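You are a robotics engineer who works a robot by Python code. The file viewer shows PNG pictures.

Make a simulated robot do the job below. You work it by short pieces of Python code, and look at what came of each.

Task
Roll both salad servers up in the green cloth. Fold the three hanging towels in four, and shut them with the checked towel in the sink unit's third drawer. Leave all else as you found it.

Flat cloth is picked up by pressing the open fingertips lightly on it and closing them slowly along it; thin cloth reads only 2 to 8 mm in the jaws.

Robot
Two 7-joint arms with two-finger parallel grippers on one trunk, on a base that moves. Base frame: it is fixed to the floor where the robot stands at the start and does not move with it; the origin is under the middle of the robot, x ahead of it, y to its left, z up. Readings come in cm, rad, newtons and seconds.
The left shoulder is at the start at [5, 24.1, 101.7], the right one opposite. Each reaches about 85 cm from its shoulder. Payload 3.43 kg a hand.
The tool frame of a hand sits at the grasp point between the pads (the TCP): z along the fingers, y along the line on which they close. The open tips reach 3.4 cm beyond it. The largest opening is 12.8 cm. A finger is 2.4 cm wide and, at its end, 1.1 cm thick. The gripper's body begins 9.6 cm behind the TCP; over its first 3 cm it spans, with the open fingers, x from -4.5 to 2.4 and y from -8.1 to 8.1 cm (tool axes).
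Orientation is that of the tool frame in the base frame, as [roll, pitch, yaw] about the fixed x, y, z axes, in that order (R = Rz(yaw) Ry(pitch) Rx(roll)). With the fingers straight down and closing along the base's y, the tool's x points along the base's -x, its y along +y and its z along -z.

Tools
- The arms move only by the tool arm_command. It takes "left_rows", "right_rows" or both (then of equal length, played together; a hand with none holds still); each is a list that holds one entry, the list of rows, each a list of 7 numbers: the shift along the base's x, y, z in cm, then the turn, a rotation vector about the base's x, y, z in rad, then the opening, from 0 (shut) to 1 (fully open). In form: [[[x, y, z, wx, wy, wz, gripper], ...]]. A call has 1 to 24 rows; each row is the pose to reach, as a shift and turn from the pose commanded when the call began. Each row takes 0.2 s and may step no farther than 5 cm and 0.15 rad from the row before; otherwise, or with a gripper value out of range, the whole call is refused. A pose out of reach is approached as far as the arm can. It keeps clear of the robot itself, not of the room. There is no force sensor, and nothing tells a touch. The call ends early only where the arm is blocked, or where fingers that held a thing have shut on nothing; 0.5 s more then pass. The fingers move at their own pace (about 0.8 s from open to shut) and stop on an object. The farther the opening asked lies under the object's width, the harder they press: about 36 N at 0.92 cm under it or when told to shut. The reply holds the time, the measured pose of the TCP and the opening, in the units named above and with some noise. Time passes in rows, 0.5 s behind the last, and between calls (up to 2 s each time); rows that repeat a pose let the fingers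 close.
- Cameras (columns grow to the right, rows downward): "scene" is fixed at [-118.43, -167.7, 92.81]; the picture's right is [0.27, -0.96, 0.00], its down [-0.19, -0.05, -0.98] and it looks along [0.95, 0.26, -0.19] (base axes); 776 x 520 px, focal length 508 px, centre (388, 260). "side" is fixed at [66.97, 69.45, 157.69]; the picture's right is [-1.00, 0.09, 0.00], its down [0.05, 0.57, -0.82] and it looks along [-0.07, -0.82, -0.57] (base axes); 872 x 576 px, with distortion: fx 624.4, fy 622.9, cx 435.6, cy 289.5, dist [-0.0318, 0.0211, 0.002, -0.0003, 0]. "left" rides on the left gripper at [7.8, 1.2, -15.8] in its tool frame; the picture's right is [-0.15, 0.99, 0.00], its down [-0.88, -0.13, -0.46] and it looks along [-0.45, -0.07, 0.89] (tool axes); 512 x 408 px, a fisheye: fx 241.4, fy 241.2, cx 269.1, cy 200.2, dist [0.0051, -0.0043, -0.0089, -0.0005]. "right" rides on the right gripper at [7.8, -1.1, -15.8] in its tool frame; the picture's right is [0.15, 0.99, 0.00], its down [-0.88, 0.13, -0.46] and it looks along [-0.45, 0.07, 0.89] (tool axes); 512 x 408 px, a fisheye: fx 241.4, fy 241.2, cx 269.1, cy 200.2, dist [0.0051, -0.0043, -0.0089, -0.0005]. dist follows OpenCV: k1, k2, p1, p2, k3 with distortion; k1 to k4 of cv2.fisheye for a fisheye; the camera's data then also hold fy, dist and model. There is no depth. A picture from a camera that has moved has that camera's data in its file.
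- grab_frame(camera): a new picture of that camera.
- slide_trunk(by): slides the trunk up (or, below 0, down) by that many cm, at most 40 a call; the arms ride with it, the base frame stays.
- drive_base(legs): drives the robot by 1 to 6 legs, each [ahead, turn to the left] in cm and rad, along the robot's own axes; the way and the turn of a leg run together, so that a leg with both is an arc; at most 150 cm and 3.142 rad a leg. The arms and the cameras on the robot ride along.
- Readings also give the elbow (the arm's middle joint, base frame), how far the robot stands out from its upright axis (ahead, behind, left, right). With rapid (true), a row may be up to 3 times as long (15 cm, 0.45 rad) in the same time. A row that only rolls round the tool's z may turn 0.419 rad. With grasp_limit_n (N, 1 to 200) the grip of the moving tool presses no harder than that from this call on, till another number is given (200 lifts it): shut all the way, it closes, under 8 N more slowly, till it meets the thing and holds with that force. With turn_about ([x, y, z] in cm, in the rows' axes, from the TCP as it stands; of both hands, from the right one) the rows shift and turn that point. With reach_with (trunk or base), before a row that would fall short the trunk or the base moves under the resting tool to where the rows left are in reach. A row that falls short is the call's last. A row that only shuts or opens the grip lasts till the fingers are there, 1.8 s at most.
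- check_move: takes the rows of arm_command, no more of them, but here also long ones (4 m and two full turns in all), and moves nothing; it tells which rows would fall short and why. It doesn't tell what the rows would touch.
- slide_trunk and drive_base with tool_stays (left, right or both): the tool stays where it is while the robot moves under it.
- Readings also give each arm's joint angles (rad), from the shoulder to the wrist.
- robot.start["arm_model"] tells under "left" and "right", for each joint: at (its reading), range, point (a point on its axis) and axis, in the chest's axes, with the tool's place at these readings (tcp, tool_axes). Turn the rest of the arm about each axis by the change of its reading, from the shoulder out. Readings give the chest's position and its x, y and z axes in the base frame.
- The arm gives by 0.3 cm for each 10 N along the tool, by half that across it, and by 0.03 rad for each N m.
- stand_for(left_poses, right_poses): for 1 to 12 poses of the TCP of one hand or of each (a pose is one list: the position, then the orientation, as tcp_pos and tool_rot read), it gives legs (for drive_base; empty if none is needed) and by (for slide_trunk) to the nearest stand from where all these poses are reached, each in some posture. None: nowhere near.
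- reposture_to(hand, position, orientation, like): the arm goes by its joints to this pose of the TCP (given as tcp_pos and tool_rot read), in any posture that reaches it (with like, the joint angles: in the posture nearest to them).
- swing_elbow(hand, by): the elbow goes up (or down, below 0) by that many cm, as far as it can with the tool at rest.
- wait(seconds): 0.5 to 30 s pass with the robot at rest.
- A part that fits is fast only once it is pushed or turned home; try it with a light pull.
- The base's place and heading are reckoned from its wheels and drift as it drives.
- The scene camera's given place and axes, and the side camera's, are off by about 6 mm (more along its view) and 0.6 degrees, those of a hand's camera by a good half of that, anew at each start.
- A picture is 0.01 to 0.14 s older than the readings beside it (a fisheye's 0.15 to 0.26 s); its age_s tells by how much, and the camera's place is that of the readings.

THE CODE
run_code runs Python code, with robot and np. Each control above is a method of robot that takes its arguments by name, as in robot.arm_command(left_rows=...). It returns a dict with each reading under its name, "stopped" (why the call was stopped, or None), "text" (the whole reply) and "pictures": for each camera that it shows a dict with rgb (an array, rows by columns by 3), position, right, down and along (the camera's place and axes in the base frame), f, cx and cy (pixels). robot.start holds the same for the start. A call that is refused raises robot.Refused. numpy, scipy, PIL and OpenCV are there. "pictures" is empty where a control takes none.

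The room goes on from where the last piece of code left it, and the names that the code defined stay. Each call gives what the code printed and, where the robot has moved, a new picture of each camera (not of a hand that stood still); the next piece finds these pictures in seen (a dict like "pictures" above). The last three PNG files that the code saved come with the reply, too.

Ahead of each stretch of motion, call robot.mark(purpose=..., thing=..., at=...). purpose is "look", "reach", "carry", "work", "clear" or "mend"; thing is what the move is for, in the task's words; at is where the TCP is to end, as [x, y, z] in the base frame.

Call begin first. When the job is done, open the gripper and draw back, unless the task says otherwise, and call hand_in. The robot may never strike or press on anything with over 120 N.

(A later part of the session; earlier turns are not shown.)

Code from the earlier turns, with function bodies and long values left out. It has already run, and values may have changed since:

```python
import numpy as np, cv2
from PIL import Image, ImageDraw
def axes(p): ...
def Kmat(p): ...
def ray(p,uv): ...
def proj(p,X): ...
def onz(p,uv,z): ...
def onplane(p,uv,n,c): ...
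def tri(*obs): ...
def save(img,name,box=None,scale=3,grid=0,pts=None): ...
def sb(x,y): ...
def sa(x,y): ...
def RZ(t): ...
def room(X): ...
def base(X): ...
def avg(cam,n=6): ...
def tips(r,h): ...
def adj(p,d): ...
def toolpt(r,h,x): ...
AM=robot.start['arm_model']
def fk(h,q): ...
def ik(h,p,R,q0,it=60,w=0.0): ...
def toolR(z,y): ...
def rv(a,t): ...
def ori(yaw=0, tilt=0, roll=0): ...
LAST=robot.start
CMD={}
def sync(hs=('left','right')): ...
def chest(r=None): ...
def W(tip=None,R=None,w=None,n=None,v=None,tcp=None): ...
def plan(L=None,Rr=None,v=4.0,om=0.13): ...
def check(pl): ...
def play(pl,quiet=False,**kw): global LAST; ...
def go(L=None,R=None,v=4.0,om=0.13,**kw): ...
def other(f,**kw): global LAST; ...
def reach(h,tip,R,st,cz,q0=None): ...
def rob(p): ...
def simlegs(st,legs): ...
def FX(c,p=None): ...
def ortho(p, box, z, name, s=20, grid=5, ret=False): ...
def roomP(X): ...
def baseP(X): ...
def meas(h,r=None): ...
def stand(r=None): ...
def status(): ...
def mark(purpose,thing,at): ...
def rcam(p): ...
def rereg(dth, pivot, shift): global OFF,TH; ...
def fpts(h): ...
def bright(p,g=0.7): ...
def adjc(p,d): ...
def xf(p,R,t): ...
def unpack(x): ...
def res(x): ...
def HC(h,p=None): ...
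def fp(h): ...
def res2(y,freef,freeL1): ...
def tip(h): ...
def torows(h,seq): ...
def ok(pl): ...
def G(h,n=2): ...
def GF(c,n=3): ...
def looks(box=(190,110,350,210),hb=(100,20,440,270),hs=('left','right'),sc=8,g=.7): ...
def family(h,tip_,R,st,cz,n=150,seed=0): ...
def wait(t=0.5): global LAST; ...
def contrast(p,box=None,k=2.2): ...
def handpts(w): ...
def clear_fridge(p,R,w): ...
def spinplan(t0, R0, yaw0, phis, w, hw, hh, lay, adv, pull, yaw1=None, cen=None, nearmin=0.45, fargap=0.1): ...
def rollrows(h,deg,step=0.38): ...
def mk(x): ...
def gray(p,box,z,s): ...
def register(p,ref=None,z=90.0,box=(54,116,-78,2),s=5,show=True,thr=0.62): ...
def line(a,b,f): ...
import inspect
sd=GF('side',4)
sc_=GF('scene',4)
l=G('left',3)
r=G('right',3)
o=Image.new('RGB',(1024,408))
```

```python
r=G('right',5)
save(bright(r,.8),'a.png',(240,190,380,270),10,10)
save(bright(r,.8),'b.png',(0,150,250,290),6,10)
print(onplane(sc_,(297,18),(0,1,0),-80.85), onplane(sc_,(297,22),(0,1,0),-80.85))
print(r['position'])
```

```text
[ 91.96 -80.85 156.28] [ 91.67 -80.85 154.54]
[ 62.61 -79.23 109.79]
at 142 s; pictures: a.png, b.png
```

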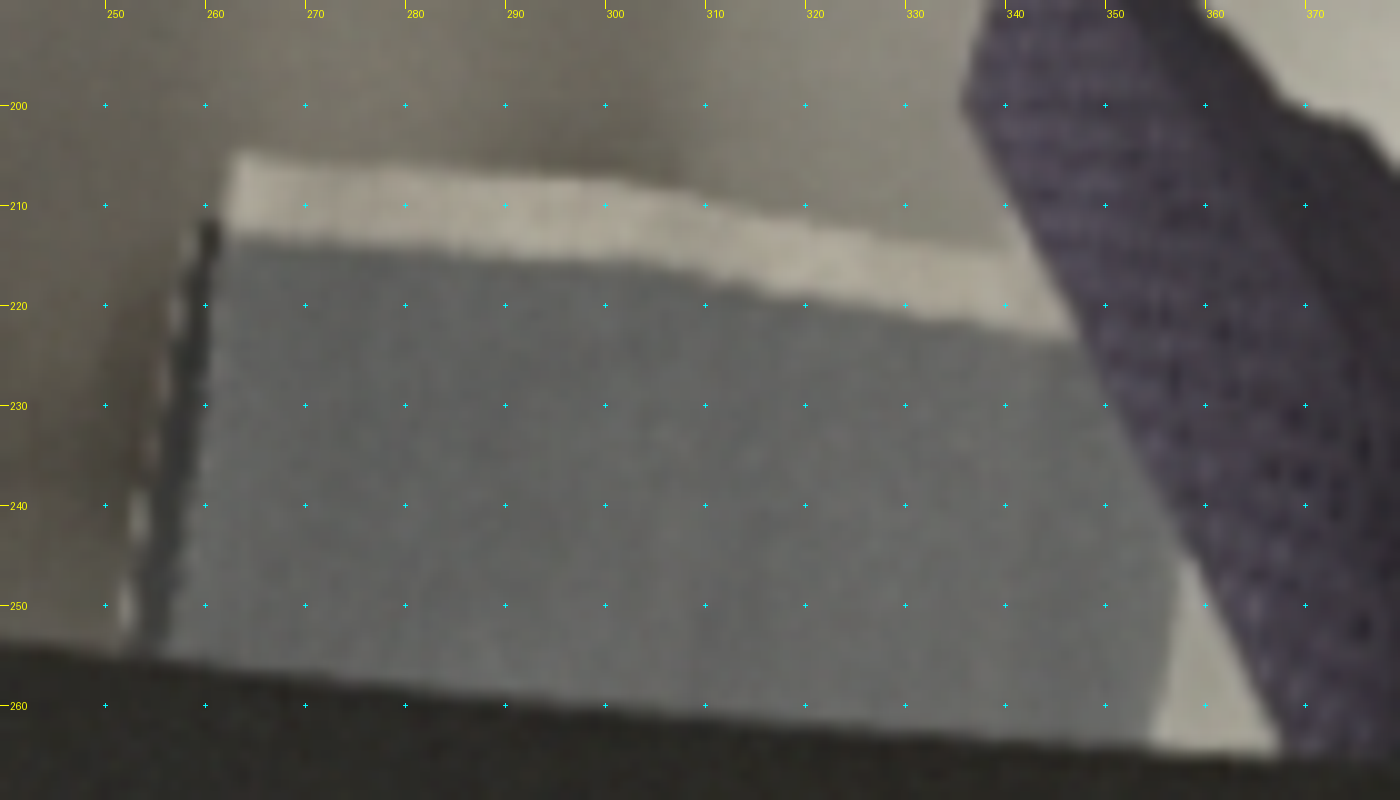

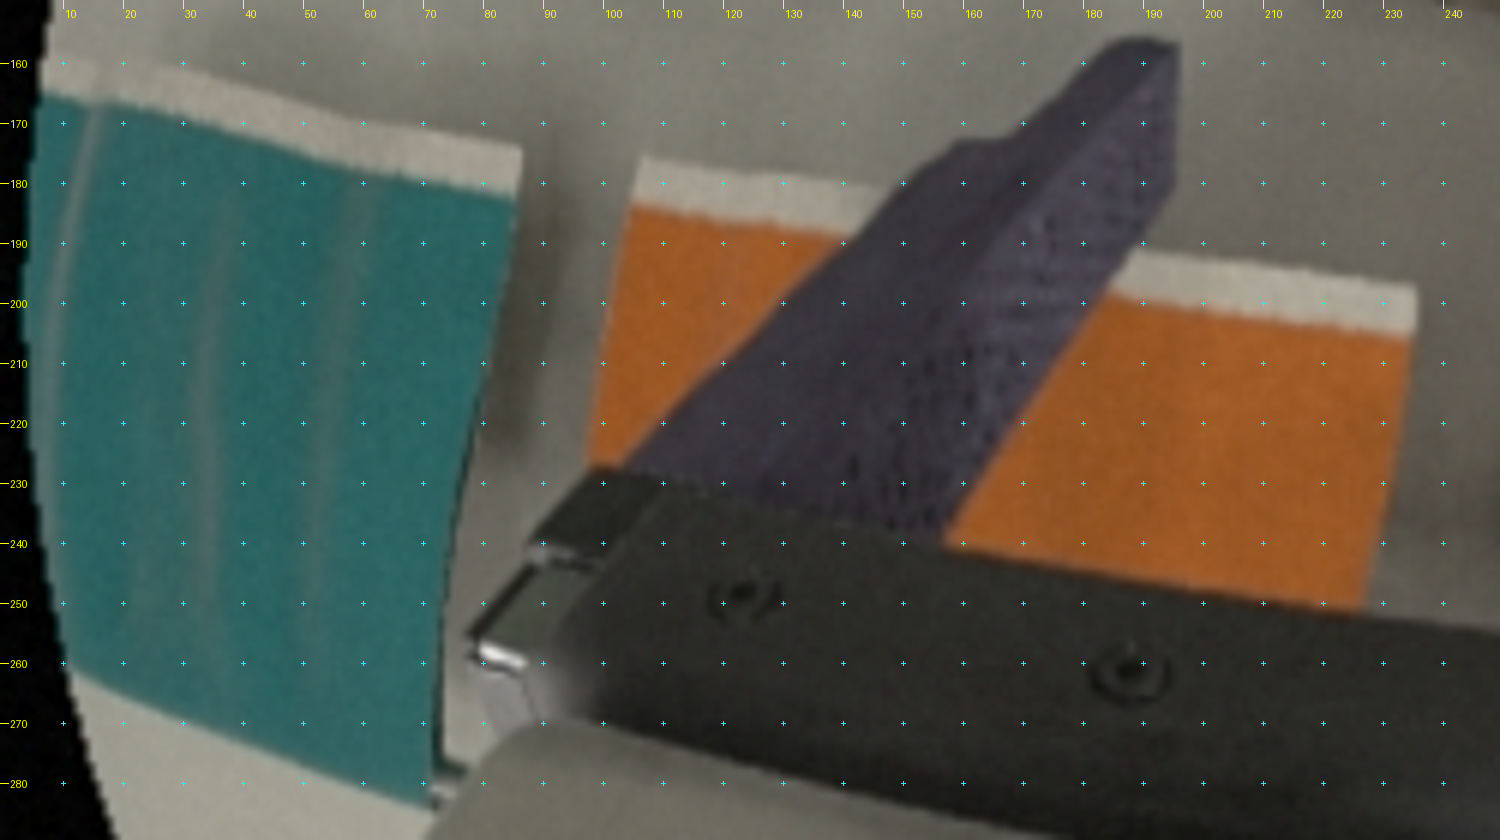

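```python
print('grey R front',tri((r,(263,204.5)),(sd,(139,193))), tri((r,(263,204.5)),(sc_,(278.7,139.8))))
print('orange L front',tri((r,(235.6,197.3)),(sd,(140,183))), tri((r,(235.6,197.3)),(sc_,(289.3,139.8))))
print('orange R front',tri((r,(106.5,175.5)),(sc_,(337.6,139))))
print('teal L front',tri((r,(86.5,173.8)),(sc_,(346.3,137.7))))
for u_ in (104.5,105.5,106.5):
    print(u_,'greyL',onplane(sd,(117,255.5),(1,0,0),u_),'greyL back',onplane(sd,(104,243),(1,0,0),u_+2),'greyR',onplane(r,(263,204.5),(1,0,0),u_),'back',onplane(r,(259,211),(1,0,0),u_+2))
    print('   grey left edge via right cam',onplane(r,(358,246),(1,0,0),u_))
for v_ in (-42.5,-43,-43.5,-44): print(v_,onplane(sd,(117,255.5),(0,1,0),v_),onplane(sd,(104,243),(0,1,0),v_),onplane(sd,(85,137),(0,1,0),v_),onplane(sd,(71,136),(0,1,0),v_))
save(bright(sd,.8),'a.png',(110,110,170,260),9,5)
```

```text
grey R front (array([104.83, -65.86, 104.38]), [0.13, 0.13]) (array([109.59, -64.41, 103.91]), [0.0, 0.0])
orange L front (array([105.2 , -71.14, 104.01]), [0.04, 0.04]) (array([106.6 , -70.79, 103.75]), [0.07, 0.07])
orange R front (array([105.62, -95.32, 103.85]), [0.09, 0.09])
teal L front (array([105.65, -99.62, 104.29]), [0.04, 0.04])
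104.5 greyL [104.5  -37.15 106.84] greyL back [106.5  -39.88 107.89] greyR [104.5  -66.02 104.55] back [106.5  -66.02 105.65]
   grey left edge via right cam [104.5  -42.82 110.39]
105.5 greyL [105.5  -40.82 104.83] greyL back [107.5  -43.38 106.07] greyR [105.5  -65.7  104.42] back [107.5  -65.72 105.56]
   grey left edge via right cam [105.5  -41.95 110.41]
106.5 greyL [106.5  -44.49 102.82] greyL back [108.5  -46.88 104.24] greyR [106.5  -65.39 104.3 ] back [108.5  -65.42 105.47]
   grey left edge via right cam [106.5  -41.08 110.42]
-42.5 [105.96 -42.5  103.91] [107.25 -42.5  106.52] [104.98 -42.5  124.37] [106.78 -42.5  124.72]
-43 [106.09 -43.   103.63] [107.39 -43.   106.26] [105.11 -43.   124.2 ] [106.92 -43.   124.55]
-43.5 [106.23 -43.5  103.36] [107.53 -43.5  106.  ] [105.24 -43.5  124.03] [107.06 -43.5  124.38]
-44 [106.37 -44.   103.09] [107.68 -44.   105.74] [105.37 -44.   123.86] [107.2  -44.   124.21]
at 142 s; pictures: a.png
```

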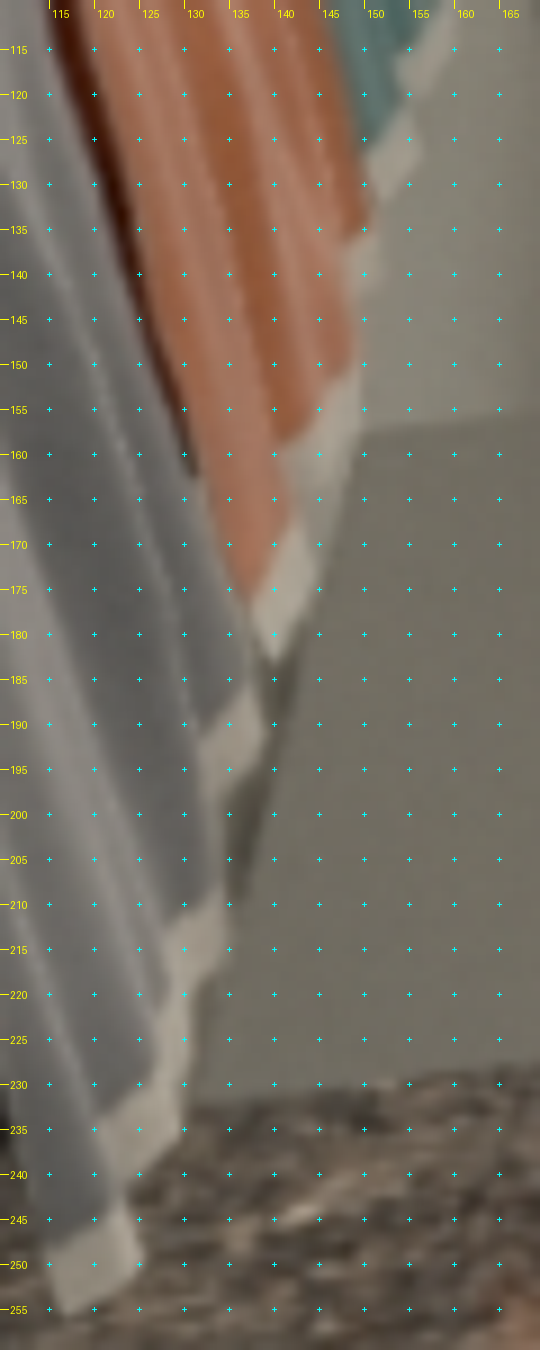

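```python
print(AM['left']['range']); print(AM['right']['range'])
print(np.round(ori(45,80,0),2)); 
print(reach('right',(105,-63.4,105.5),ori(45,80),stand(),120.8))
print(LAST.keys())
import dis
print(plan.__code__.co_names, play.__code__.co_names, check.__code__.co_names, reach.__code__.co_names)
```

```text
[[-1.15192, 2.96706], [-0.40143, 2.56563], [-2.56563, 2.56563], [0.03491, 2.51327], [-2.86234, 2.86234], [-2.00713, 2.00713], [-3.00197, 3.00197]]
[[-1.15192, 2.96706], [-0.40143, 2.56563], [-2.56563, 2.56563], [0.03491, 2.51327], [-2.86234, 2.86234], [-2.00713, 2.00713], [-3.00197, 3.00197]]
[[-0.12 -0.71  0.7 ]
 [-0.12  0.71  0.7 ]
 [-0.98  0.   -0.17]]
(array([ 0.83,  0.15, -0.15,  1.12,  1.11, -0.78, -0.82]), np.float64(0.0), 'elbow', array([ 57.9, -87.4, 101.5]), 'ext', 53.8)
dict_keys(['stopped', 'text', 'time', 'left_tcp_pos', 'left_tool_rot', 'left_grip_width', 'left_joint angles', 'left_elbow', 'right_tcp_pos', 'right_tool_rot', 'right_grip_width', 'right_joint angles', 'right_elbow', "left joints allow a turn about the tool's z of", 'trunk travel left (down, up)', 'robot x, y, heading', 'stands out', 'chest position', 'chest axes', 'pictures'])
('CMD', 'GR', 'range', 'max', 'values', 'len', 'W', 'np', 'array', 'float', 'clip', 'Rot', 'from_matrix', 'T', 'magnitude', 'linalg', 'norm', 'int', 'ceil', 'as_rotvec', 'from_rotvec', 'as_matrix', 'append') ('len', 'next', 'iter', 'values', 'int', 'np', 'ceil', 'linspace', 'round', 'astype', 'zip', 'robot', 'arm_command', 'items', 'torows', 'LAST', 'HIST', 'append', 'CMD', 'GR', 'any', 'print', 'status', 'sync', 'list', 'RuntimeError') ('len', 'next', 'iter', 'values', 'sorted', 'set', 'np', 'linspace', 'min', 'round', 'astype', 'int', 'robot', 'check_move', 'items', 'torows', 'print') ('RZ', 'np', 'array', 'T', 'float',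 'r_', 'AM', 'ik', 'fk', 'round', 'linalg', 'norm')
at 142 s; pictures: none, as the robot has not moved
```

```python
def RY(a): return rv((0,1,0),np.radians(a))
def trace(pl,st=None,cz=None,every=4,q0=None):
    st=st or stand(); cz=cz or LAST['chest position'][2]
    for h in pl:
        q=np.array(LAST[h+'_joint angles']) if q0 is None else np.array(q0[h]); lim=np.array(AM[h]['range']); Rs=RZ(st[2]); c=np.array([st[0],st[1],cz]); print(h)
        for i,(p,R,g) in enumerate(pl[h]):
            q,e=ik(h,Rs.T@(p-c),Rs.T@R,q)
            J=fk(h,q)[2]
            if i%every==every-1 or i==len(pl[h])-1 or e>0.02: print(' ',i,np.round(p+3.4*R[:,2],1),np.round(q,2),'e',round(float(e),3),'elb',np.round(c+Rs@J[3],0),'m',round(float(np.min(np.minimum(q-lim[:,0],lim[:,1]-q))),2))
RL0=ori(-40,80); RR0=ori(45,80)
def both(u,z,a,vc,half,n=None,w=None,RL=None,RR=None,v=None):
    RL=RL0 if RL is None else RL; RR=RR0 if RR is None else RR
    return W((u,vc+half,z),RY(a)@RL,n=n,w=w,v=v),W((u,vc-half,z),RY(a)@RR,n=n,w=w,v=v)
def go2(seq): return plan([s[0] for s in seq],[s[1] for s in seq])
seq=[(W((68,-22,104),ori(-110,15),w=9),W((85,-71,105.5),ori(22,61),w=10)),
     (W((100,-42,105.5),RL0,w=4),W((99.5,-65.3,105.5),RR0,w=4)),
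     both(104.6,105.3,0,-53.9,9.4),both(94,110,35,-53.9,9.4),both(86,130,85,-54,9.4),both(78,150,115,-55,9.4),both(62,137,120,-63,9.4),both(60,131,120,-63,9.4),both(80,111,120,-63,9.4),both(61,93,85,-63,9.4)]
pl=go2(seq); print(len(pl['left'])); trace(pl); check(pl)
```

```text
60
left
  3 [ 68. -22. 104.] [ 1.5   1.01 -1.15  1.39  1.74 -1.93 -1.59] e 0.0 elb [ 42. -11. 120.] m 0.08
  7 [ 77.8 -28.2 104.5] [ 1.4   0.89 -1.06  1.15  1.89 -1.64 -1.42] e 0.0 elb [ 45. -13. 118.] m 0.37
  11 [ 87.7 -34.3 104.9] [ 1.24  0.79 -0.96  1.1   2.01 -1.22 -1.24] e 0.0 elb [ 47. -15. 114.] m 0.79
  15 [ 97.5 -40.5 105.4] [ 1.07  0.61 -0.89  1.08  2.04 -0.7  -1.1 ] e 0.0 elb [ 49. -19. 109.] m 0.82
  19 [102.5 -44.5 106.2] [ 1.2   0.44 -0.98  0.89  1.99 -0.63 -0.91] e 0.0 elb [ 53. -23. 111.] m 0.84
  23 [ 94.  -44.5 110. ] [ 1.49  0.61 -1.24  1.13  1.9  -0.97 -0.16] e 0.0 elb [ 52. -19. 119.] m 0.96
  27 [ 89.4 -44.6 121.4] [ 1.91  0.08 -1.29  0.05  2.01 -1.76 -0.19] e 0.02 elb [ 56. -34. 132.] m 0.02
  28 [ 88.3 -44.6 124.3] [ 1.96  0.08 -1.25  0.05  1.98 -1.88 -0.06] e 0.135 elb [ 56. -34. 133.] m 0.02
  29 [ 87.1 -44.6 127.1] [ 2.01  0.08 -1.15  0.05  1.9  -1.99  0.06] e 0.222 elb [ 55. -34. 135.] m 0.02
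  30 [ 86.  -44.6 130. ] [ 2.04  0.09 -1.11  0.05  1.91 -1.99  0.18] e 0.273 elb [ 54. -34. 136.] m 0.02
  31 [ 84.7 -44.8 133.3] [ 2.09  0.09 -1.1   0.05  1.95 -1.99  0.3 ] e 0.336 elb [ 54. -34. 137.] m 0.02
  32 [ 83.3 -44.9 136.7] [ 2.13  0.1  -1.09  0.05  2.03 -1.99  0.43] e 0.413 elb [ 53. -34. 138.] m 0.02
  33 [ 82.  -45.1 140. ] [ 2.16  0.1  -1.09  0.05  2.12 -1.99  0.57] e 0.494 elb [ 52. -34. 139.] m 0.02
  34 [ 80.7 -45.3 143.3] [ 2.19  0.11 -1.08  0.05  2.23 -1.99  0.73] e 0.572 elb [ 52. -34. 140.] m 0.02
  35 [ 79.3 -45.4 146.7] [ 2.21  0.11 -1.06  0.05  2.33 -1.99  0.91] e 0.642 elb [ 51. -34. 140.] m 0.02
  36 [ 78.  -45.6 150. ] [ 2.23  0.11 -1.03  0.05  2.44 -1.99  1.09] e 0.699 elb [ 51. -33. 141.] m 0.02
  37 [ 75.3 -46.9 147.8] [ 2.21  0.09 -1.08  0.05  2.49 -1.99  1.09] e 0.626 elb [ 52. -34. 140.] m 0.02
  38 [ 72.7 -48.3 145.7] [ 2.2   0.07 -1.16  0.05  2.56 -1.99  1.08] e 0.566 elb [ 52. -35. 140.] m 0.02
  39 [ 70.  -49.6 143.5] [ 2.19  0.05 -1.27  0.05  2.67 -1.99  1.07] e 0.52 elb [ 52. -35. 139.] m 0.02
  40 [ 67.3 -50.9 141.3] [ 2.18  0.02 -1.44  0.05  2.81 -1.99  1.05] e 0.471 elb [ 53. -36. 139.] m 0.02
  41 [ 64.7 -52.3 139.2] [ 2.14  0.41 -1.44  0.85  2.84 -1.99  1.16] e 0.398 elb [ 51. -25. 137.] m 0.02
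  42 [ 62.  -53.6 137. ] [ 2.1   0.42 -1.39  0.93  2.84 -1.99  1.22] e 0.364 elb [ 51. -24. 136.] m 0.02
  43 [ 61.  -53.6 134. ] [ 2.03  0.4  -1.39  0.99  2.84 -1.96  1.21] e 0.0 elb [ 52. -25. 134.] m 0.02
  47 [ 67.5 -53.6 123.5] [ 1.85  0.33 -1.47  0.86  2.69 -1.96  0.96] e 0.0 elb [ 55. -26. 129.] m 0.05
  49 [ 72.5 -53.6 118.5] [ 1.86  0.18 -1.81  0.57  2.84 -1.99  0.69] e 0.086 elb [ 57. -31. 129.] m 0.02
  50 [ 75.  -53.6 116. ] [ 1.89  0.08 -2.26  0.41  2.84 -1.99  0.51] e 0.075 elb [ 57. -34. 129.] m 0.02
  51 [ 77.5 -53.6 113.5] [ 1.85  0.05 -2.32  0.33  2.84 -1.99  0.44] e 0.162 elb [ 58. -34. 128.] m 0.02
  52 [ 80.  -53.6 111. ] [ 1.77 -0.01 -2.36  0.2   2.84 -1.99  0.4 ] e 0.213 elb [ 58. -36. 125.] m 0.02
  53 [ 77.3 -53.6 108.4] [ 1.7   0.01 -2.09  0.23  2.84 -1.99  0.37] e 0.053 elb [ 58. -36. 124.] m 0.02
  55 [ 71.9 -53.6 103.3] [ 1.83  0.39 -2.05  1.1   2.79 -1.45  0.37] e 0.0 elb [ 55. -25. 127.] m 0.07
  59 [ 61.  -53.6  93. ] [ 1.92  0.75 -2.25  1.97  2.42 -0.68  0.38] e 0.0 elb [ 48. -16. 128.] m 0.31
right
  3 [ 85.  -71.  105.5] [ 1.03  0.93 -1.04  2.24  0.5  -1.18  1.  ] e 0.0 elb [  54. -108.  112.] m 0.28
  7 [ 89.5 -69.2 105.5] [ 1.    0.93 -1.05  2.06  0.5  -0.86  0.88] e 0.0 elb [  54. -107.  111.] m 0.46
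  11 [ 93.9 -67.5 105.5] [ 1.03  0.88 -1.1   1.83  0.59 -0.53  0.71] e 0.0 elb [  55. -106.  111.] m 0.68
  15 [ 98.4 -65.7 105.5] [ 1.21  0.82 -1.35  1.54  0.88 -0.15  0.46] e 0.0 elb [  57. -105.  113.] m 0.98
  19 [102.5 -63.3 106.2] [ 1.71  0.61 -2.08  1.27  1.09  0.14  0.79] e 0.0 elb [ 62. -99. 123.] m 0.49
  23 [ 94.  -63.3 110. ] [ 2.23  0.51 -2.55  1.46  0.22  0.33  2.38] e 0.0 elb [ 58. -97. 136.] m 0.02
  27 [ 89.4 -63.4 121.4] [ 2.31  0.36 -2.55  1.    0.11  1.11  2.98] e 0.078 elb [ 57. -93. 139.] m 0.02
  28 [ 88.3 -63.4 124.3] [ 2.28  0.34 -2.55  0.86  0.17  1.29  2.98] e 0.174 elb [ 58. -92. 139.] m 0.02
  29 [ 87.1 -63.4 127.1] [ 2.27  0.33 -2.55  0.78  0.22  1.42  2.98] e 0.283 elb [ 58. -92. 139.] m 0.02
  30 [ 86.  -63.4 130. ] [ 2.38  0.4  -2.55  0.98  0.23  1.37  2.98] e 0.413 elb [ 56. -94. 141.] m 0.02
  31 [ 84.7 -63.6 133.3] [ 2.41  0.41 -2.55  0.98  0.26  1.43  2.98] e 0.515 elb [ 55. -95. 141.] m 0.02
  32 [ 83.3 -63.7 136.7] [ 2.43  0.41 -2.55  0.98  0.3   1.48  2.98] e 0.622 elb [ 55. -95. 142.] m 0.02
  33 [ 82.  -63.9 140. ] [ 2.45  0.42 -2.55  0.98  0.34  1.53  2.98] e 0.733 elb [ 54. -95. 142.] m 0.02
  34 [ 80.7 -64.1 143.3] [ 2.47  0.42 -2.55  0.98  0.4   1.58  2.98] e 0.846 elb [ 54. -95. 142.] m 0.02
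  35 [ 79.3 -64.2 146.7] [ 2.49  0.44 -2.55  1.02  0.46  1.58  2.98] e 0.961 elb [ 54. -96. 143.] m 0.02
  36 [ 78.  -64.4 150. ] [ 2.54  0.48 -2.55  1.13  0.56  1.52  2.98] e 1.071 elb [ 52. -97. 143.] m 0.02
  37 [ 75.3 -65.7 147.8] [ 2.62  0.59 -2.55  1.33  0.47  1.45  2.98] e 1.017 elb [  50. -100.  143.] m 0.02
  38 [ 72.7 -67.1 145.7] [ 2.61  0.59 -2.55  1.33  0.41  1.54  2.98] e 0.984 elb [  50. -101.  143.] m 0.02
  39 [ 70.  -68.4 143.5] [ 2.59  0.59 -2.55  1.33  0.37  1.63  2.98] e 0.957 elb [  51. -100.  142.] m 0.02
  40 [ 67.3 -69.7 141.3] [ 2.57  0.6  -2.55  1.33  0.34  1.71  2.98] e 0.937 elb [  51. -100.  142.] m 0.02
  41 [ 64.7 -71.1 139.2] [ 2.6   0.67 -2.55  1.46  0.3   1.67  2.98] e 0.917 elb [  50. -103.  141.] m 0.02
  42 [ 62.  -72.4 137. ] [ 2.59  0.71 -2.55  1.54  0.27  1.67  2.98] e 0.91 elb [  50. -104.  141.] m 0.02
  43 [ 61.  -72.4 134. ] [ 2.57  0.77 -2.55  1.65  0.27  1.58  2.98] e 0.876 elb [  50. -105.  139.] m 0.02
  44 [ 60.  -72.4 131. ] [ 2.55  0.83 -2.55  1.76  0.25  1.49  2.98] e 0.842 elb [  50. -106.  138.] m 0.02
  45 [ 62.5 -72.4 128.5] [ 2.49  0.82 -2.55  1.67  0.2   1.52  2.98] e 0.787 elb [  51. -106.  137.] m 0.02
  46 [ 65.  -72.4 126. ] [ 2.42  0.79 -2.55  1.58  0.16  1.54  2.98] e 0.73 elb [  52. -105.  137.] m 0.02
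  47 [ 67.5 -72.4 123.5] [ 2.34  0.75 -2.55  1.46  0.15  1.58  2.98] e 0.674 elb [  54. -104.  136.] m 0.02
  48 [ 70.  -72.4 121. ] [ 2.28  0.73 -2.55  1.4   0.13  1.58  2.98] e 0.627 elb [  55. -103.  135.] m 0.02
  49 [ 72.5 -72.4 118.5] [ 2.21  0.7  -2.55  1.32  0.12  1.59  2.98] e 0.582 elb [  56. -102.  134.] m 0.02
  50 [ 75.  -72.4 116. ] [ 2.14  0.65 -2.55  1.21  0.13  1.62  2.98] e 0.54 elb [  58. -101.  133.] m 0.02
  51 [ 77.5 -72.4 113.5] [ 2.06  0.61 -2.55  1.1   0.14  1.64  2.98] e 0.504 elb [  59. -100.  132.] m 0.02
  52 [ 80.  -72.4 111. ] [ 1.96  0.54 -2.55  0.94  0.16  1.7   2.98] e 0.477 elb [ 61. -98. 130.] m 0.02
  53 [ 77.3 -72.4 108.4] [ 1.91  0.54 -2.55  0.91  0.17  1.68  2.98] e 0.371 elb [ 61. -98. 128.] m 0.02
  54 [ 74.6 -72.4 105.9] [ 1.97  0.63 -2.55  1.13  0.11  1.51  2.98] e 0.301 elb [  60. -100.  129.] m 0.02
  55 [ 71.9 -72.4 103.3] [ 2.02  0.72 -2.55  1.35  0.04  1.33  2.98] e 0.249 elb [  58. -103.  130.] m 0.02
  56 [ 69.1 -72.4 100.7] [ 2.05  0.82 -2.55  1.54 -0.05  1.15  2.98] e 0.213 elb [  56. -105.  130.] m 0.02
  57 [ 66.4 -72.4  98.1] [ 2.06  0.92 -2.55  1.72 -0.15  0.98  2.98] e 0.19 elb [  55. -108.  129.] m 0.02
  58 [ 63.7 -72.4  95.6] [ 2.05  1.02 -2.55  1.88 -0.27  0.82  2.98] e 0.179 elb [  53. -110.  127.] m 0.02
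  59 [ 61.  -72.4  93. ] [ 2.    1.13 -2.55  2.02 -0.42  0.67  2.98] e 0.174 elb [  50. -112.  125.] m 0.02
60 rows: left hand would fall short: row 12, 13, 14, 15, 16, 17, 18, 20, 21, 22 (row 12: the arm is stretched; short by 3.8 cm and 0.175 rad; another posture of the arm reaches the last pose; with reach_with the robot looks for a place from which the rows are in reach)
right hand would fall short: row 13, 14, 15, 16, 17 (row 13: the arm is stretched; short by 4.2 cm and 0.157 rad; another posture of the arm reaches the last pose; with reach_with the robot looks for a place from which the rows are in reach)
at 142 s; pictures: scene, side
```

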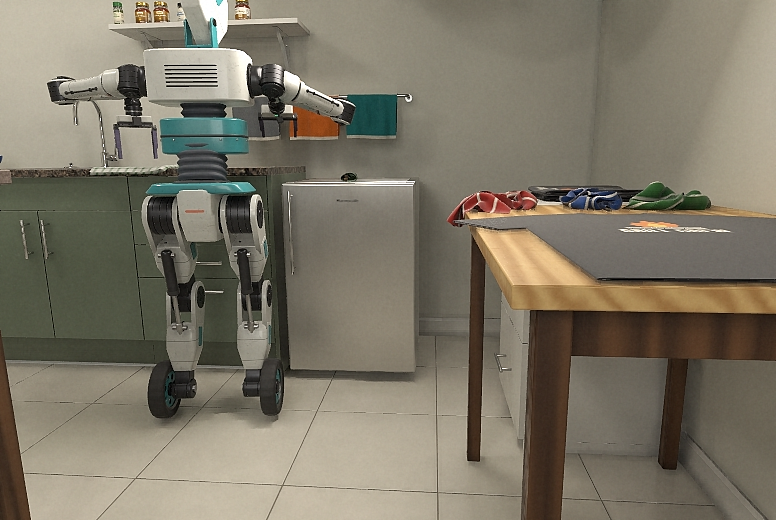

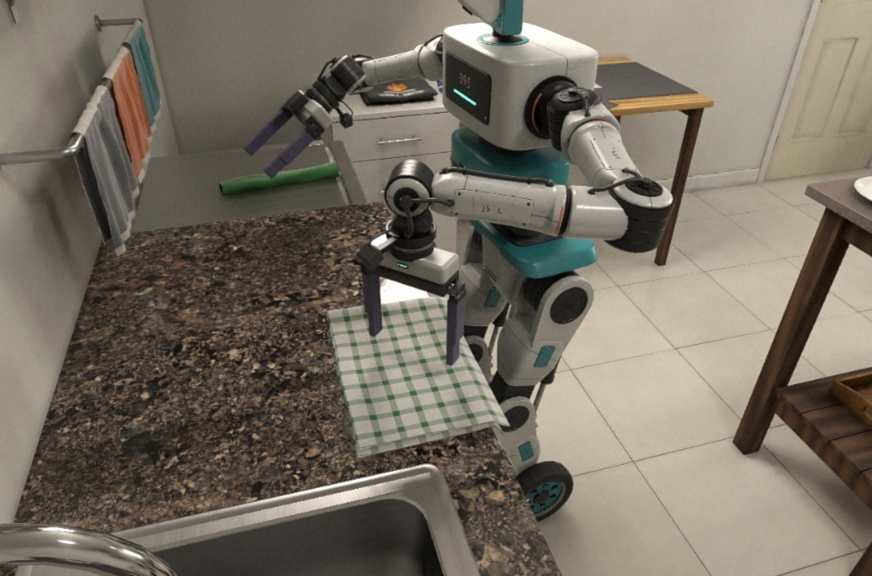

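```python
def feas(h,t,R,st,cz=120.8,n=25):
    F=family(h,t,R,st,cz,n=n)
    if len(F)==0: return None
    lim=np.array(AM[h]['range']); m=np.minimum(F[:,:7]-lim[:,0],lim[:,1]-F[:,:7]); m[:,3]=np.minimum(F[:,3]-0.35,lim[3,1]-F[:,3])
    return round(float(m.min(1).max()),2)
RL0=ori(-42,85); RR0=ori(45,85)
st0=stand()
for hd in (0.125,0.0):
    st=(st0[0],st0[1],hd); print('heading',hd)
    for (u,z,vc) in [(105,105.3,-54),(92,116,-54),(84,135,-55),(77,149,-57),(60,132,-63),(81,111,-63),(61,93,-63)]:
        print((u,z),[(a,feas('left',(u,vc+9.4,z),RY(a)@RL0,st),feas('right',(u,vc-9.4,z),RY(a)@RR0,st)) for a in ((0,) if u>100 else (30,50,70,90))])
```

```text
heading 0.125
(105, 105.3) [(0, 0.16, 0.75)]
(92, 116) [(30, 0.96, 0.84), (50, 0.61, 0.97), (70, None, 0.61), (90, None, None)]
(84, 135) [(30, 0.82, 0.83), (50, 0.5, 0.78), (70, None, 0.47), (90, None, None)]
(77, 149) [(30, 0.65, 0.63), (50, 0.2, 0.45), (70, None, -0.12), (90, None, None)]
(60, 132) [(30, 0.21, 0.12), (50, 0.47, 0.35), (70, 0.46, 0.33), (90, 0.46, 0.29)]
(81, 111) [(30, 0.56, 0.37), (50, 0.8, 0.58), (70, 0.79, 0.81), (90, 0.45, 0.53)]
(61, 93) [(30, 0.03, None), (50, 0.08, None), (70, 0.27, 0.1), (90, 0.53, 0.32)]
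heading 0.0
(105, 105.3) [(0, 0.5, 0.51)]
(92, 116) [(30, 0.93, 0.98), (50, 0.66, 0.86), (70, 0.19, 0.32), (90, None, None)]
(84, 135) [(30, 0.88, 0.95), (50, 0.59, 0.75), (70, 0.1, 0.29), (90, None, None)]
(77, 149) [(30, 0.61, 0.7), (50, 0.35, 0.48), (70, None, None), (90, None, None)]
(60, 132) [(30, 0.15, 0.16), (50, 0.41, 0.4), (70, 0.35, 0.45), (90, 0.37, 0.36)]
(81, 111) [(30, 0.44, 0.48), (50, 0.67, 0.7), (70, 0.8, 0.8), (90, 0.49, 0.5)]
(61, 93) [(30, None, None), (50, None, 0.03), (70, 0.16, 0.19), (90, 0.41, 0.43)]
at 142 s; pictures: none, as the robot has not moved
```

```python
RL0=ori(-38,84); RR0=ori(42,84)
seq=[(W((68,-22,104),ori(-110,15),w=9),W((85,-71,105.5),ori(22,61),w=10)),
     (W((100,-42,105.5),RL0,w=4),W((99.5,-65.3,105.5),RR0,w=4)),
     both(105.2,105.3,0,-53.9,9.4),both(93,113,20,-53.9,9.4),both(85,133,35,-54,9.4),both(77,149,35,-56,9.4),both(62,138,65,-63,9.4),both(60,131,75,-63,9.4),both(80,111,80,-63,9.4),both(61,93,88,-63,9.4)]
pl=go2(seq); print(len(pl['left'])); trace(pl); check(pl)
```

```text
56
left
  3 [ 68. -22. 104.] [ 1.5   1.01 -1.15  1.39  1.74 -1.93 -1.59] e 0.0 elb [ 42. -11. 120.] m 0.08
  7 [ 77.8 -28.2 104.5] [ 1.39  0.91 -1.05  1.17  1.91 -1.62 -1.43] e 0.0 elb [ 45. -13. 118.] m 0.39
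  11 [ 87.7 -34.3 104.9] [ 1.2   0.82 -0.95  1.14  2.04 -1.17 -1.26] e 0.0 elb [ 46. -14. 114.] m 0.82
  15 [ 97.5 -40.5 105.4] [ 1.02  0.62 -0.86  1.12  2.09 -0.62 -1.16] e 0.0 elb [ 48. -19. 108.] m 0.77
  19 [102.2 -44.5 107.2] [ 1.13  0.48 -0.95  1.    2.02 -0.5  -0.95] e 0.0 elb [ 52. -22. 110.] m 0.84
  23 [ 91.7 -44.5 116.3] [ 1.53  0.82 -1.31  1.51  1.79 -0.66 -0.02] e 0.0 elb [ 47. -14. 120.] m 1.0
  27 [ 86.3 -44.6 129.7] [ 1.86  0.77 -1.26  1.41  1.91 -1.08  0.19] e 0.0 elb [ 47. -15. 128.] m 0.93
  31 [ 80.2 -45.8 142.6] [ 2.14  0.65 -1.21  1.21  1.99 -1.37  0.31] e 0.0 elb [ 47. -18. 135.] m 0.64
  35 [ 71.  -49.4 144.6] [ 2.28  0.61 -1.2   1.25  2.11 -1.56  0.59] e 0.0 elb [ 45. -20. 139.] m 0.44
  39 [ 61.  -53.6 134.5] [ 2.19  0.7  -1.21  1.62  2.34 -1.56  1.  ] e 0.0 elb [ 45. -17. 136.] m 0.45
  43 [ 67.5 -53.6 123.5] [ 1.96  0.7  -1.33  1.63  2.25 -1.44  0.87] e 0.0 elb [ 48. -17. 131.] m 0.57
  47 [ 77.5 -53.6 113.5] [ 1.76  0.54 -1.42  1.31  2.15 -1.39  0.6 ] e 0.0 elb [ 53. -21. 126.] m 0.62
  51 [ 71.9 -53.6 103.3] [ 1.6   0.7  -1.5   1.63  2.08 -1.21  0.66] e 0.0 elb [ 50. -17. 122.] m 0.78
  55 [ 61.  -53.6  93. ] [ 1.43  0.89 -1.63  2.01  1.92 -0.98  0.78] e 0.0 elb [ 45. -13. 118.] m 0.5
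right
  3 [ 85.  -71.  105.5] [ 1.03  0.93 -1.04  2.24  0.5  -1.18  1.  ] e 0.0 elb [  54. -108.  112.] m 0.28
  7 [ 89.5 -69.2 105.5] [ 0.98  0.92 -1.05  2.07  0.44 -0.86  0.92] e 0.0 elb [  54. -107.  110.] m 0.44
  11 [ 93.9 -67.5 105.5] [ 0.97  0.87 -1.07  1.85  0.43 -0.54  0.83] e 0.0 elb [  54. -106.  110.] m 0.66
  15 [ 98.4 -65.7 105.5] [ 1.04  0.78 -1.17  1.57  0.5  -0.19  0.72] e 0.0 elb [  56. -104.  110.] m 0.95
  19 [102.2 -63.3 107.2] [ 1.35  0.69 -1.51  1.36  0.68 -0.08  0.81] e 0.0 elb [  60. -101.  115.] m 1.06
  23 [ 91.7 -63.3 116.3] [ 1.83  0.87 -1.73  1.78  1.26 -0.45  0.8 ] e 0.0 elb [  57. -106.  126.] m 0.73
  27 [ 86.3 -63.4 129.7] [ 2.12  0.82 -1.6   1.68  1.78 -0.84  0.66] e 0.0 elb [  55. -105.  133.] m 0.83
  31 [ 80.2 -64.6 142.6] [ 2.35  0.73 -1.48  1.47  1.99 -1.17  0.65] e 0.0 elb [  53. -103.  138.] m 0.62
  35 [ 71.  -68.2 144.6] [ 2.48  0.79 -1.42  1.47  2.18 -1.43  0.8 ] e 0.0 elb [  50. -105.  139.] m 0.49
  39 [ 61.  -72.4 134.5] [ 2.44  1.06 -1.43  1.81  2.44 -1.52  1.06] e 0.0 elb [  48. -111.  134.] m 0.42
  43 [ 67.5 -72.4 123.5] [ 2.19  1.12 -1.56  1.86  2.36 -1.36  0.89] e 0.0 elb [  49. -111.  130.] m 0.51
  47 [ 77.5 -72.4 113.5] [ 1.94  1.   -1.67  1.61  2.29 -1.25  0.6 ] e 0.0 elb [  54. -109.  127.] m 0.57
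  51 [ 71.9 -72.4 103.3] [ 1.8   1.15 -1.76  1.88  2.21 -1.05  0.61] e 0.0 elb [  51. -112.  124.] m 0.63
  55 [ 61.  -72.4  93. ] [ 1.63  1.33 -1.93  2.22  2.   -0.8   0.67] e 0.0 elb [  47. -114.  121.] m 0.3
56 rows: every row is in reach
at 142 s; pictures: scene, side
```

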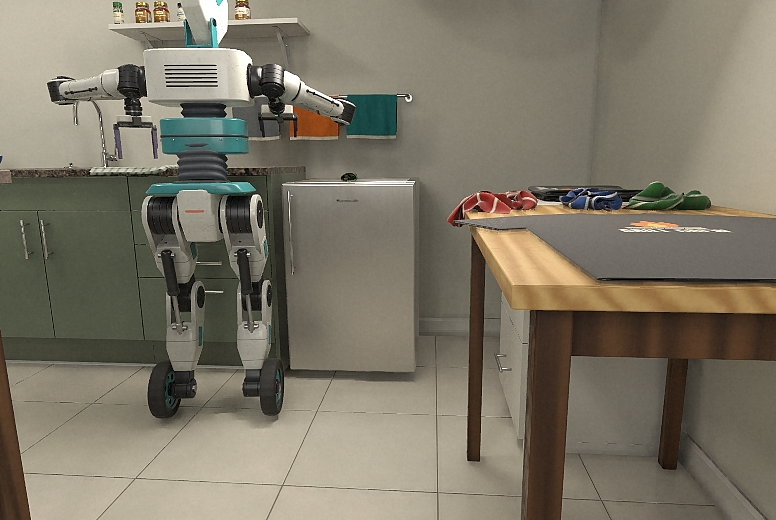

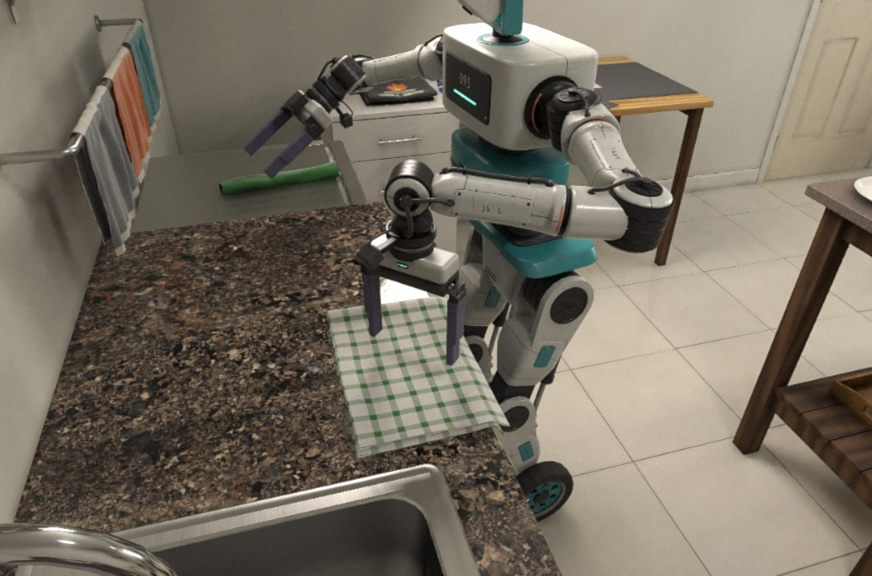

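```python
mark('reach','grey hanging towel',(102,-54,105.5))
seq=[(W((68,-22,104),ori(-110,15),w=9),W((85,-71,105.5),ori(22,61),w=10)),
     (W((99,-41.5,105.5),RL0,w=4),W((98.8,-65.3,105.5),RR0,w=4)),
     (W((101,-42.5,105.4),n=1),W((100.3,-65.2,105.5),n=1)),(W(n=1),W(n=1))]
pl=go2(seq); ok(pl); play(pl)
looks(box=(70,170,250,290),sc=7,hb=(130,60,410,260))
```

```text
19 rows: every row is in reach
left tip [101.01 -42.45 105.45] err [0.   0.04 0.05] rot err [-0.002, 0.001, 0.002] w 3.96 q [ 1.01  0.49 -0.84  1.01  2.14 -0.5  -1.21] elbow [ 50. -22. 107.]
right tip [100.3  -65.19 105.47] err [ 0.    0.01 -0.02] rot err [-0.005, 0.002, 0.002] w 3.98 q [ 1.12  0.74 -1.28  1.43  0.54 -0.06  0.71] elbow [  58. -103.  111.]
t 146.0 stand [25.619, -62.76, 0.125] chest z 120.88 out [80.0, 28.0, 44.0, 51.0] stopped None
at 146 s; pictures: scene, right, left, side, h.png, s.png
```

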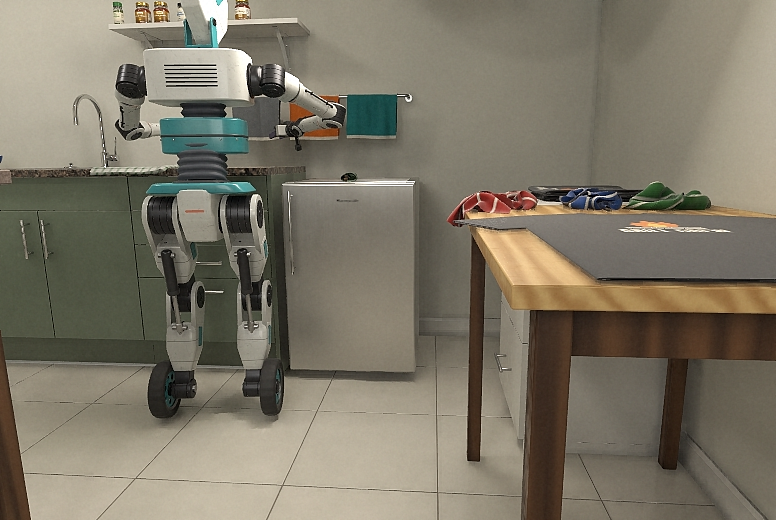

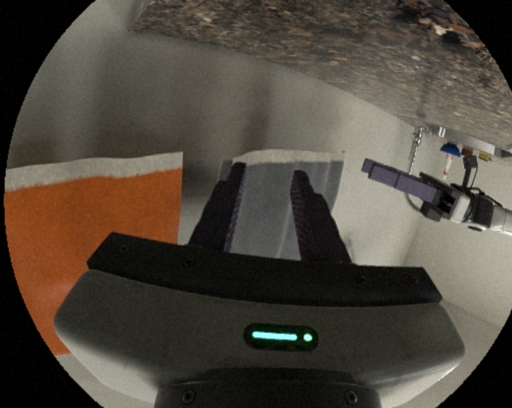

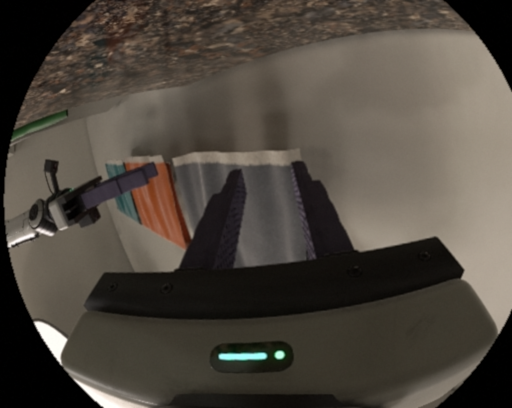

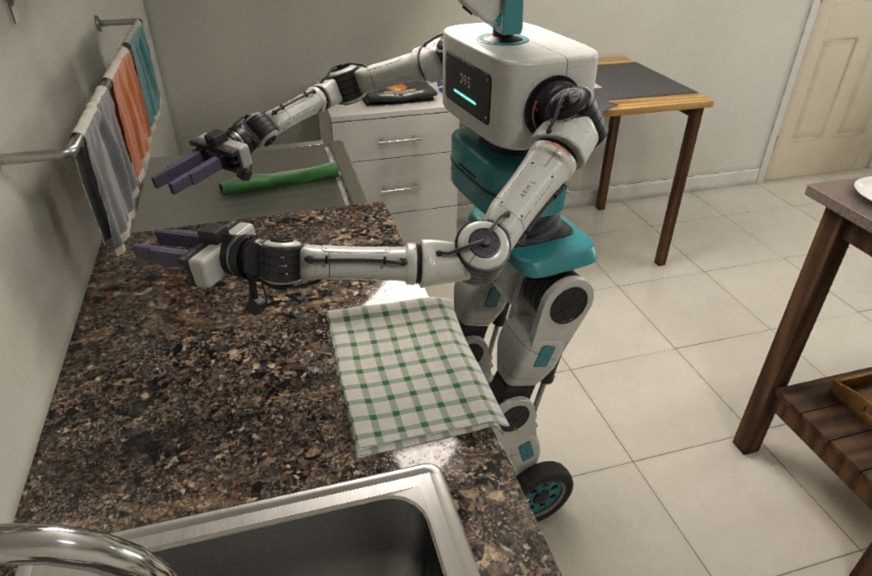

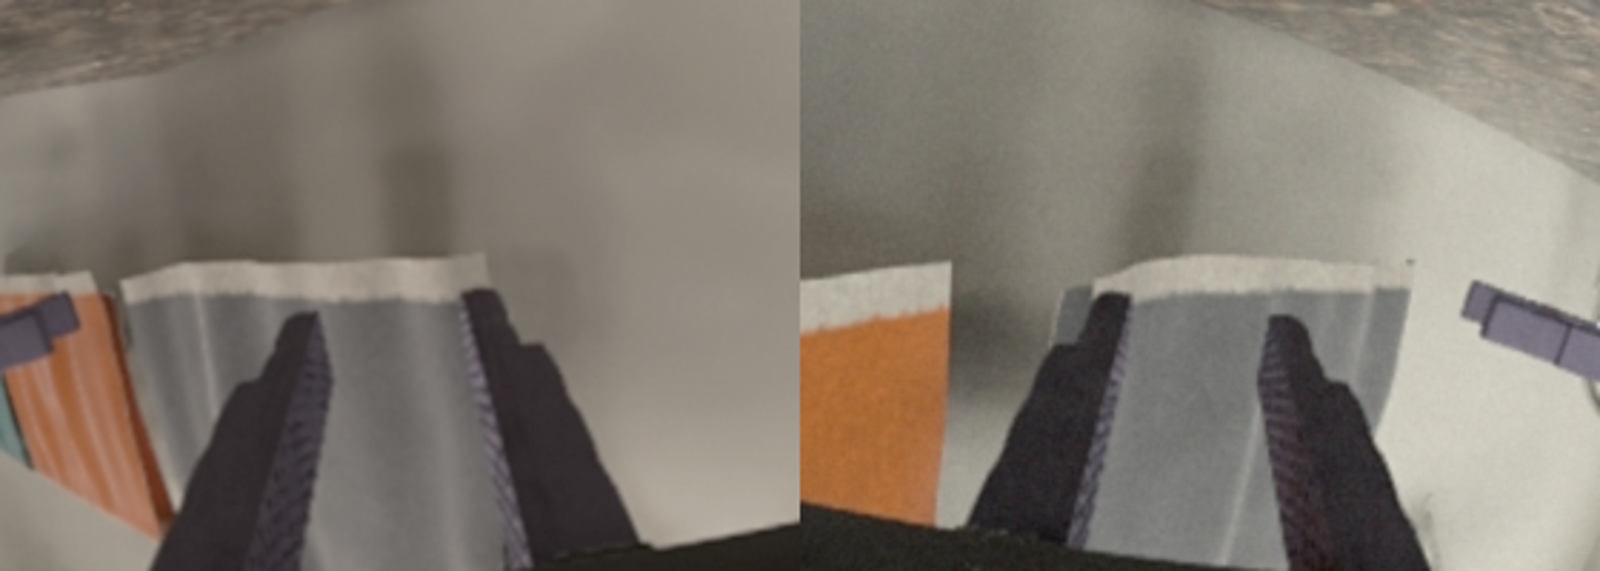

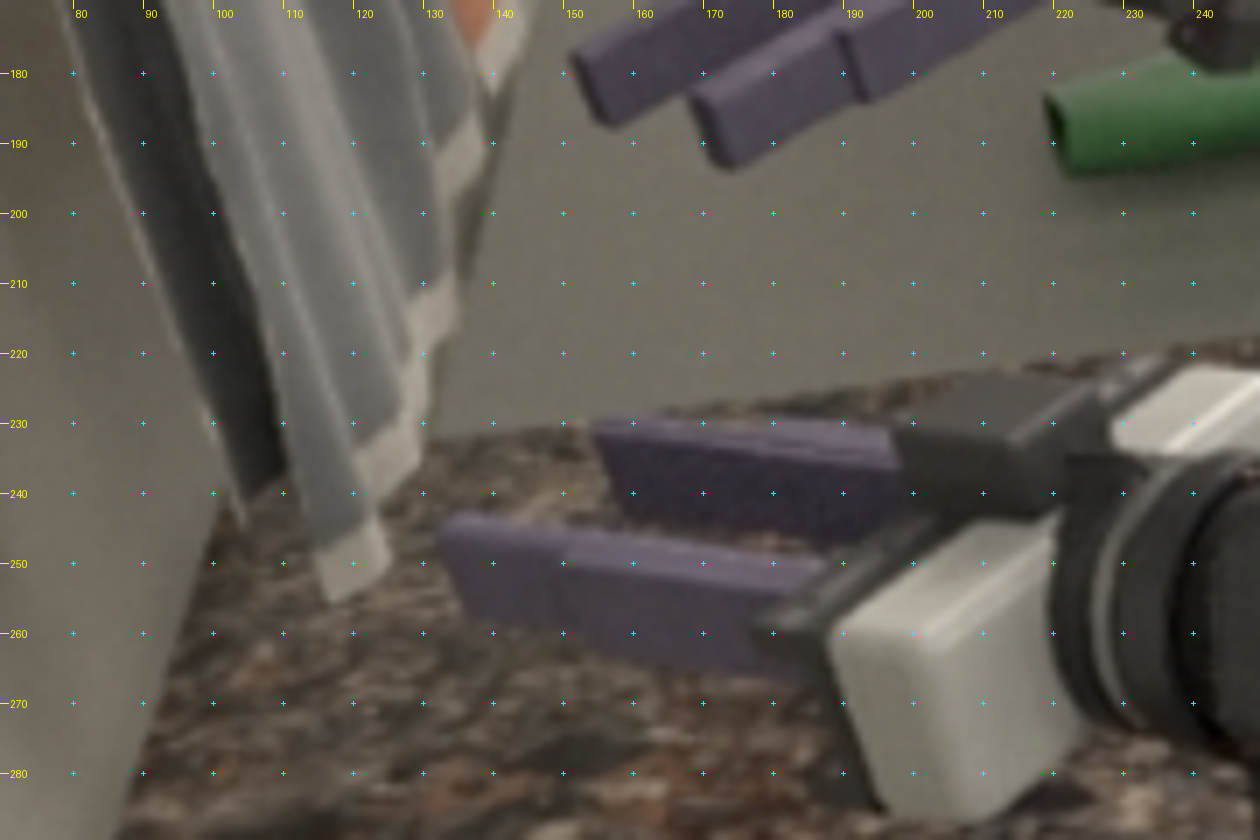

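```python
l=G('left',4); r=G('right',4); sd=GF('side',3)
print('L',tri((l,(299.8,148.9)),(r,(344.6,151.4))), tri((l,(299.8,148.9)),(sd,(117,255.5))))
print('R',tri((l,(172.7,158.7)),(r,(233.6,158.0))))
print('orange L',tri((l,(162.2,155.2)),(r,(182.9,151.7))))
for u_ in (106.5,107,107.5): print('back R',onplane(r,(221.7,160.8),(1,0,0),u_))
def fpts(h):
    p,R=meas(h) if isinstance(meas(h),tuple) else CMD[h]
    return p,R
for h in ('left','right'):
    p,R=CMD[h]; w=4; P=[p+R@np.array([sx,sy*(w/2+t),3.4]) for sy in(-1,1) for sx in(-1.2,1.2) for t in (0,1.1)]
    print(h,np.round(proj(sd,np.array(P)),1).tolist())
o=Image.new('RGB',(1600,800))
o.paste(Image.fromarray(bright(l,.7)['rgb']).crop((260,130,340,210)).resize((800,800),Image.BICUBIC),(0,0))
o.paste(Image.fromarray(bright(r,.7)['rgb']).crop((200,130,280,210)).resize((800,800),Image.BICUBIC),(800,0)); o.save('a.png')
```

```text
L (array([105.86, -42.04, 104.12]), [0.04, 0.04]) (array([105.86, -42.07, 104.11]), [0.04, 0.04])
R (array([104.89, -65.69, 104.79]), [0.0, 0.0])
orange L (array([105.57, -70.84, 104.18]), [0.04, 0.04])
back R [106.5  -65.99 105.44]
back R [107.   -65.66 105.58]
back R [107.5  -65.33 105.71]
left [[152.6, 231.8], [157.3, 228.8], [157.3, 244.3], [161.9, 241.3], [134.9, 243.0], [129.8, 246.2], [139.9, 255.7], [135.0, 259.0]]
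right [[152.8, 178.1], [149.2, 176.9], [156.9, 188.7], [153.4, 187.5], [166.1, 182.8], [169.8, 184.1], [170.1, 193.5], [173.8, 194.8]]
at 146 s; pictures: a.png
```

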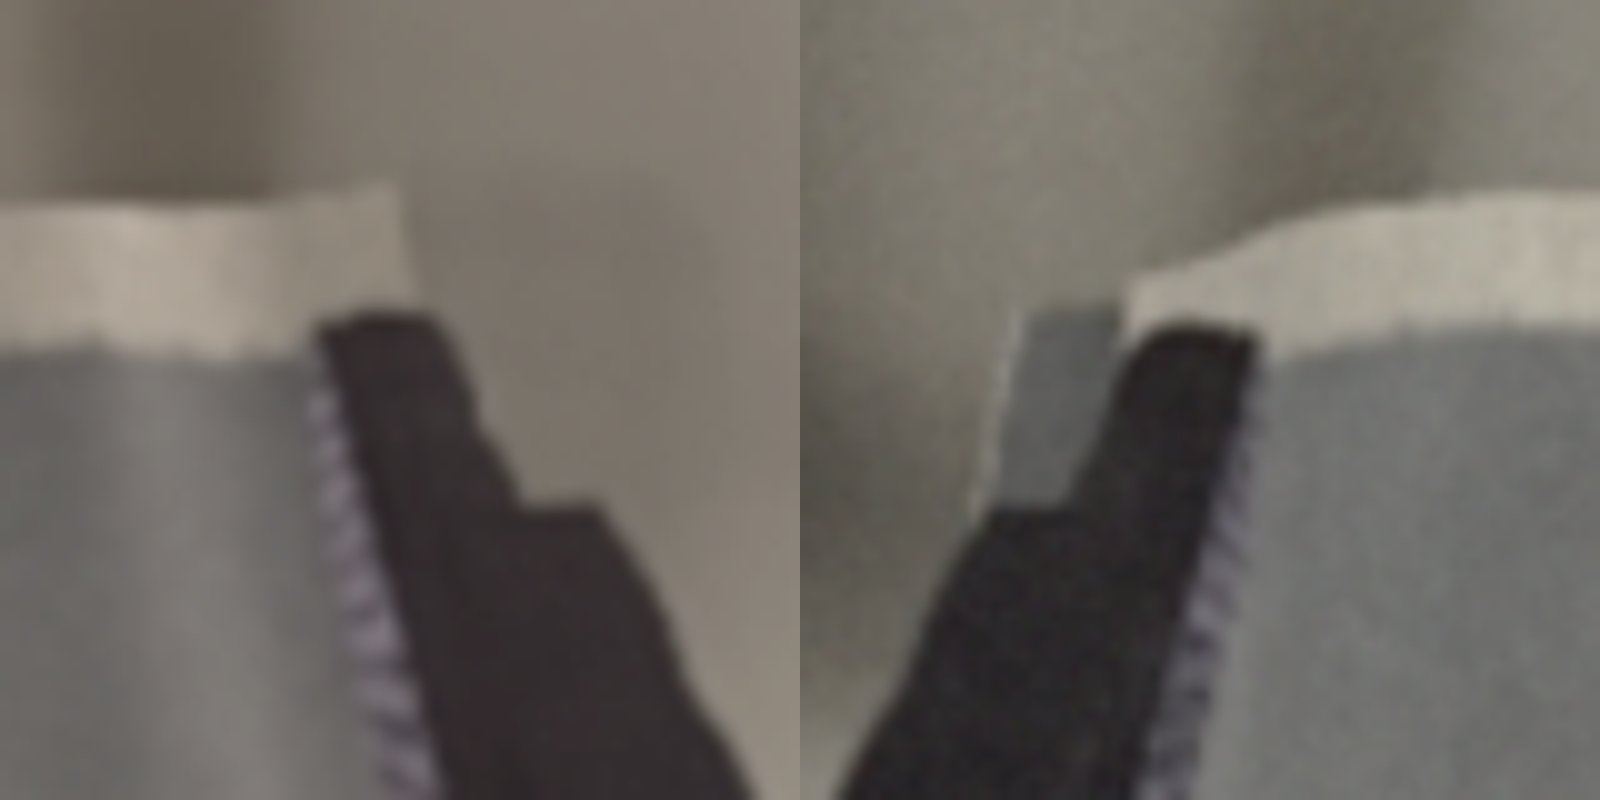

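```python
mark('reach','grey hanging towel',(105.5,-54,105.4))
seq=[(W((104.6,-42.7,105.25),n=2),W((104.1,-65.0,105.6),n=2)),
     (W((105.6,-43.4,105.25),n=1),W((104.6,-64.0,105.6),n=1)),
     (W((106.3,-44.5,105.25),n=1),W((105.1,-62.7,105.6),n=1)),(W(n=1),W(n=1))]
pl=go2(seq); ok(pl); play(pl)
looks(box=(70,170,250,290),sc=7,hb=(190,110,350,230))
```

```text
5 rows: every row is in reach
left tip [106.27 -44.55 105.35] err [-0.04 -0.06  0.1 ] rot err [-0.001, 0.001, 0.002] w 3.96 q [ 1.16  0.22 -0.73  0.52  2.16 -0.65 -1.46] elbow [ 55. -29. 110.]
right tip [105.13 -62.67 105.63] err [0.04 0.02 0.04] rot err [-0.003, 0.001, 0.004] w 3.98 q [ 1.29  0.58 -1.48  1.14  0.61  0.07  0.77] elbow [ 61. -98. 114.]
t 147.2 stand [25.619, -62.76, 0.125] chest z 120.88 out [85.0, 28.0, 36.0, 46.0] stopped None
at 147 s; pictures: scene, right, left, side, h.png, s.png
```

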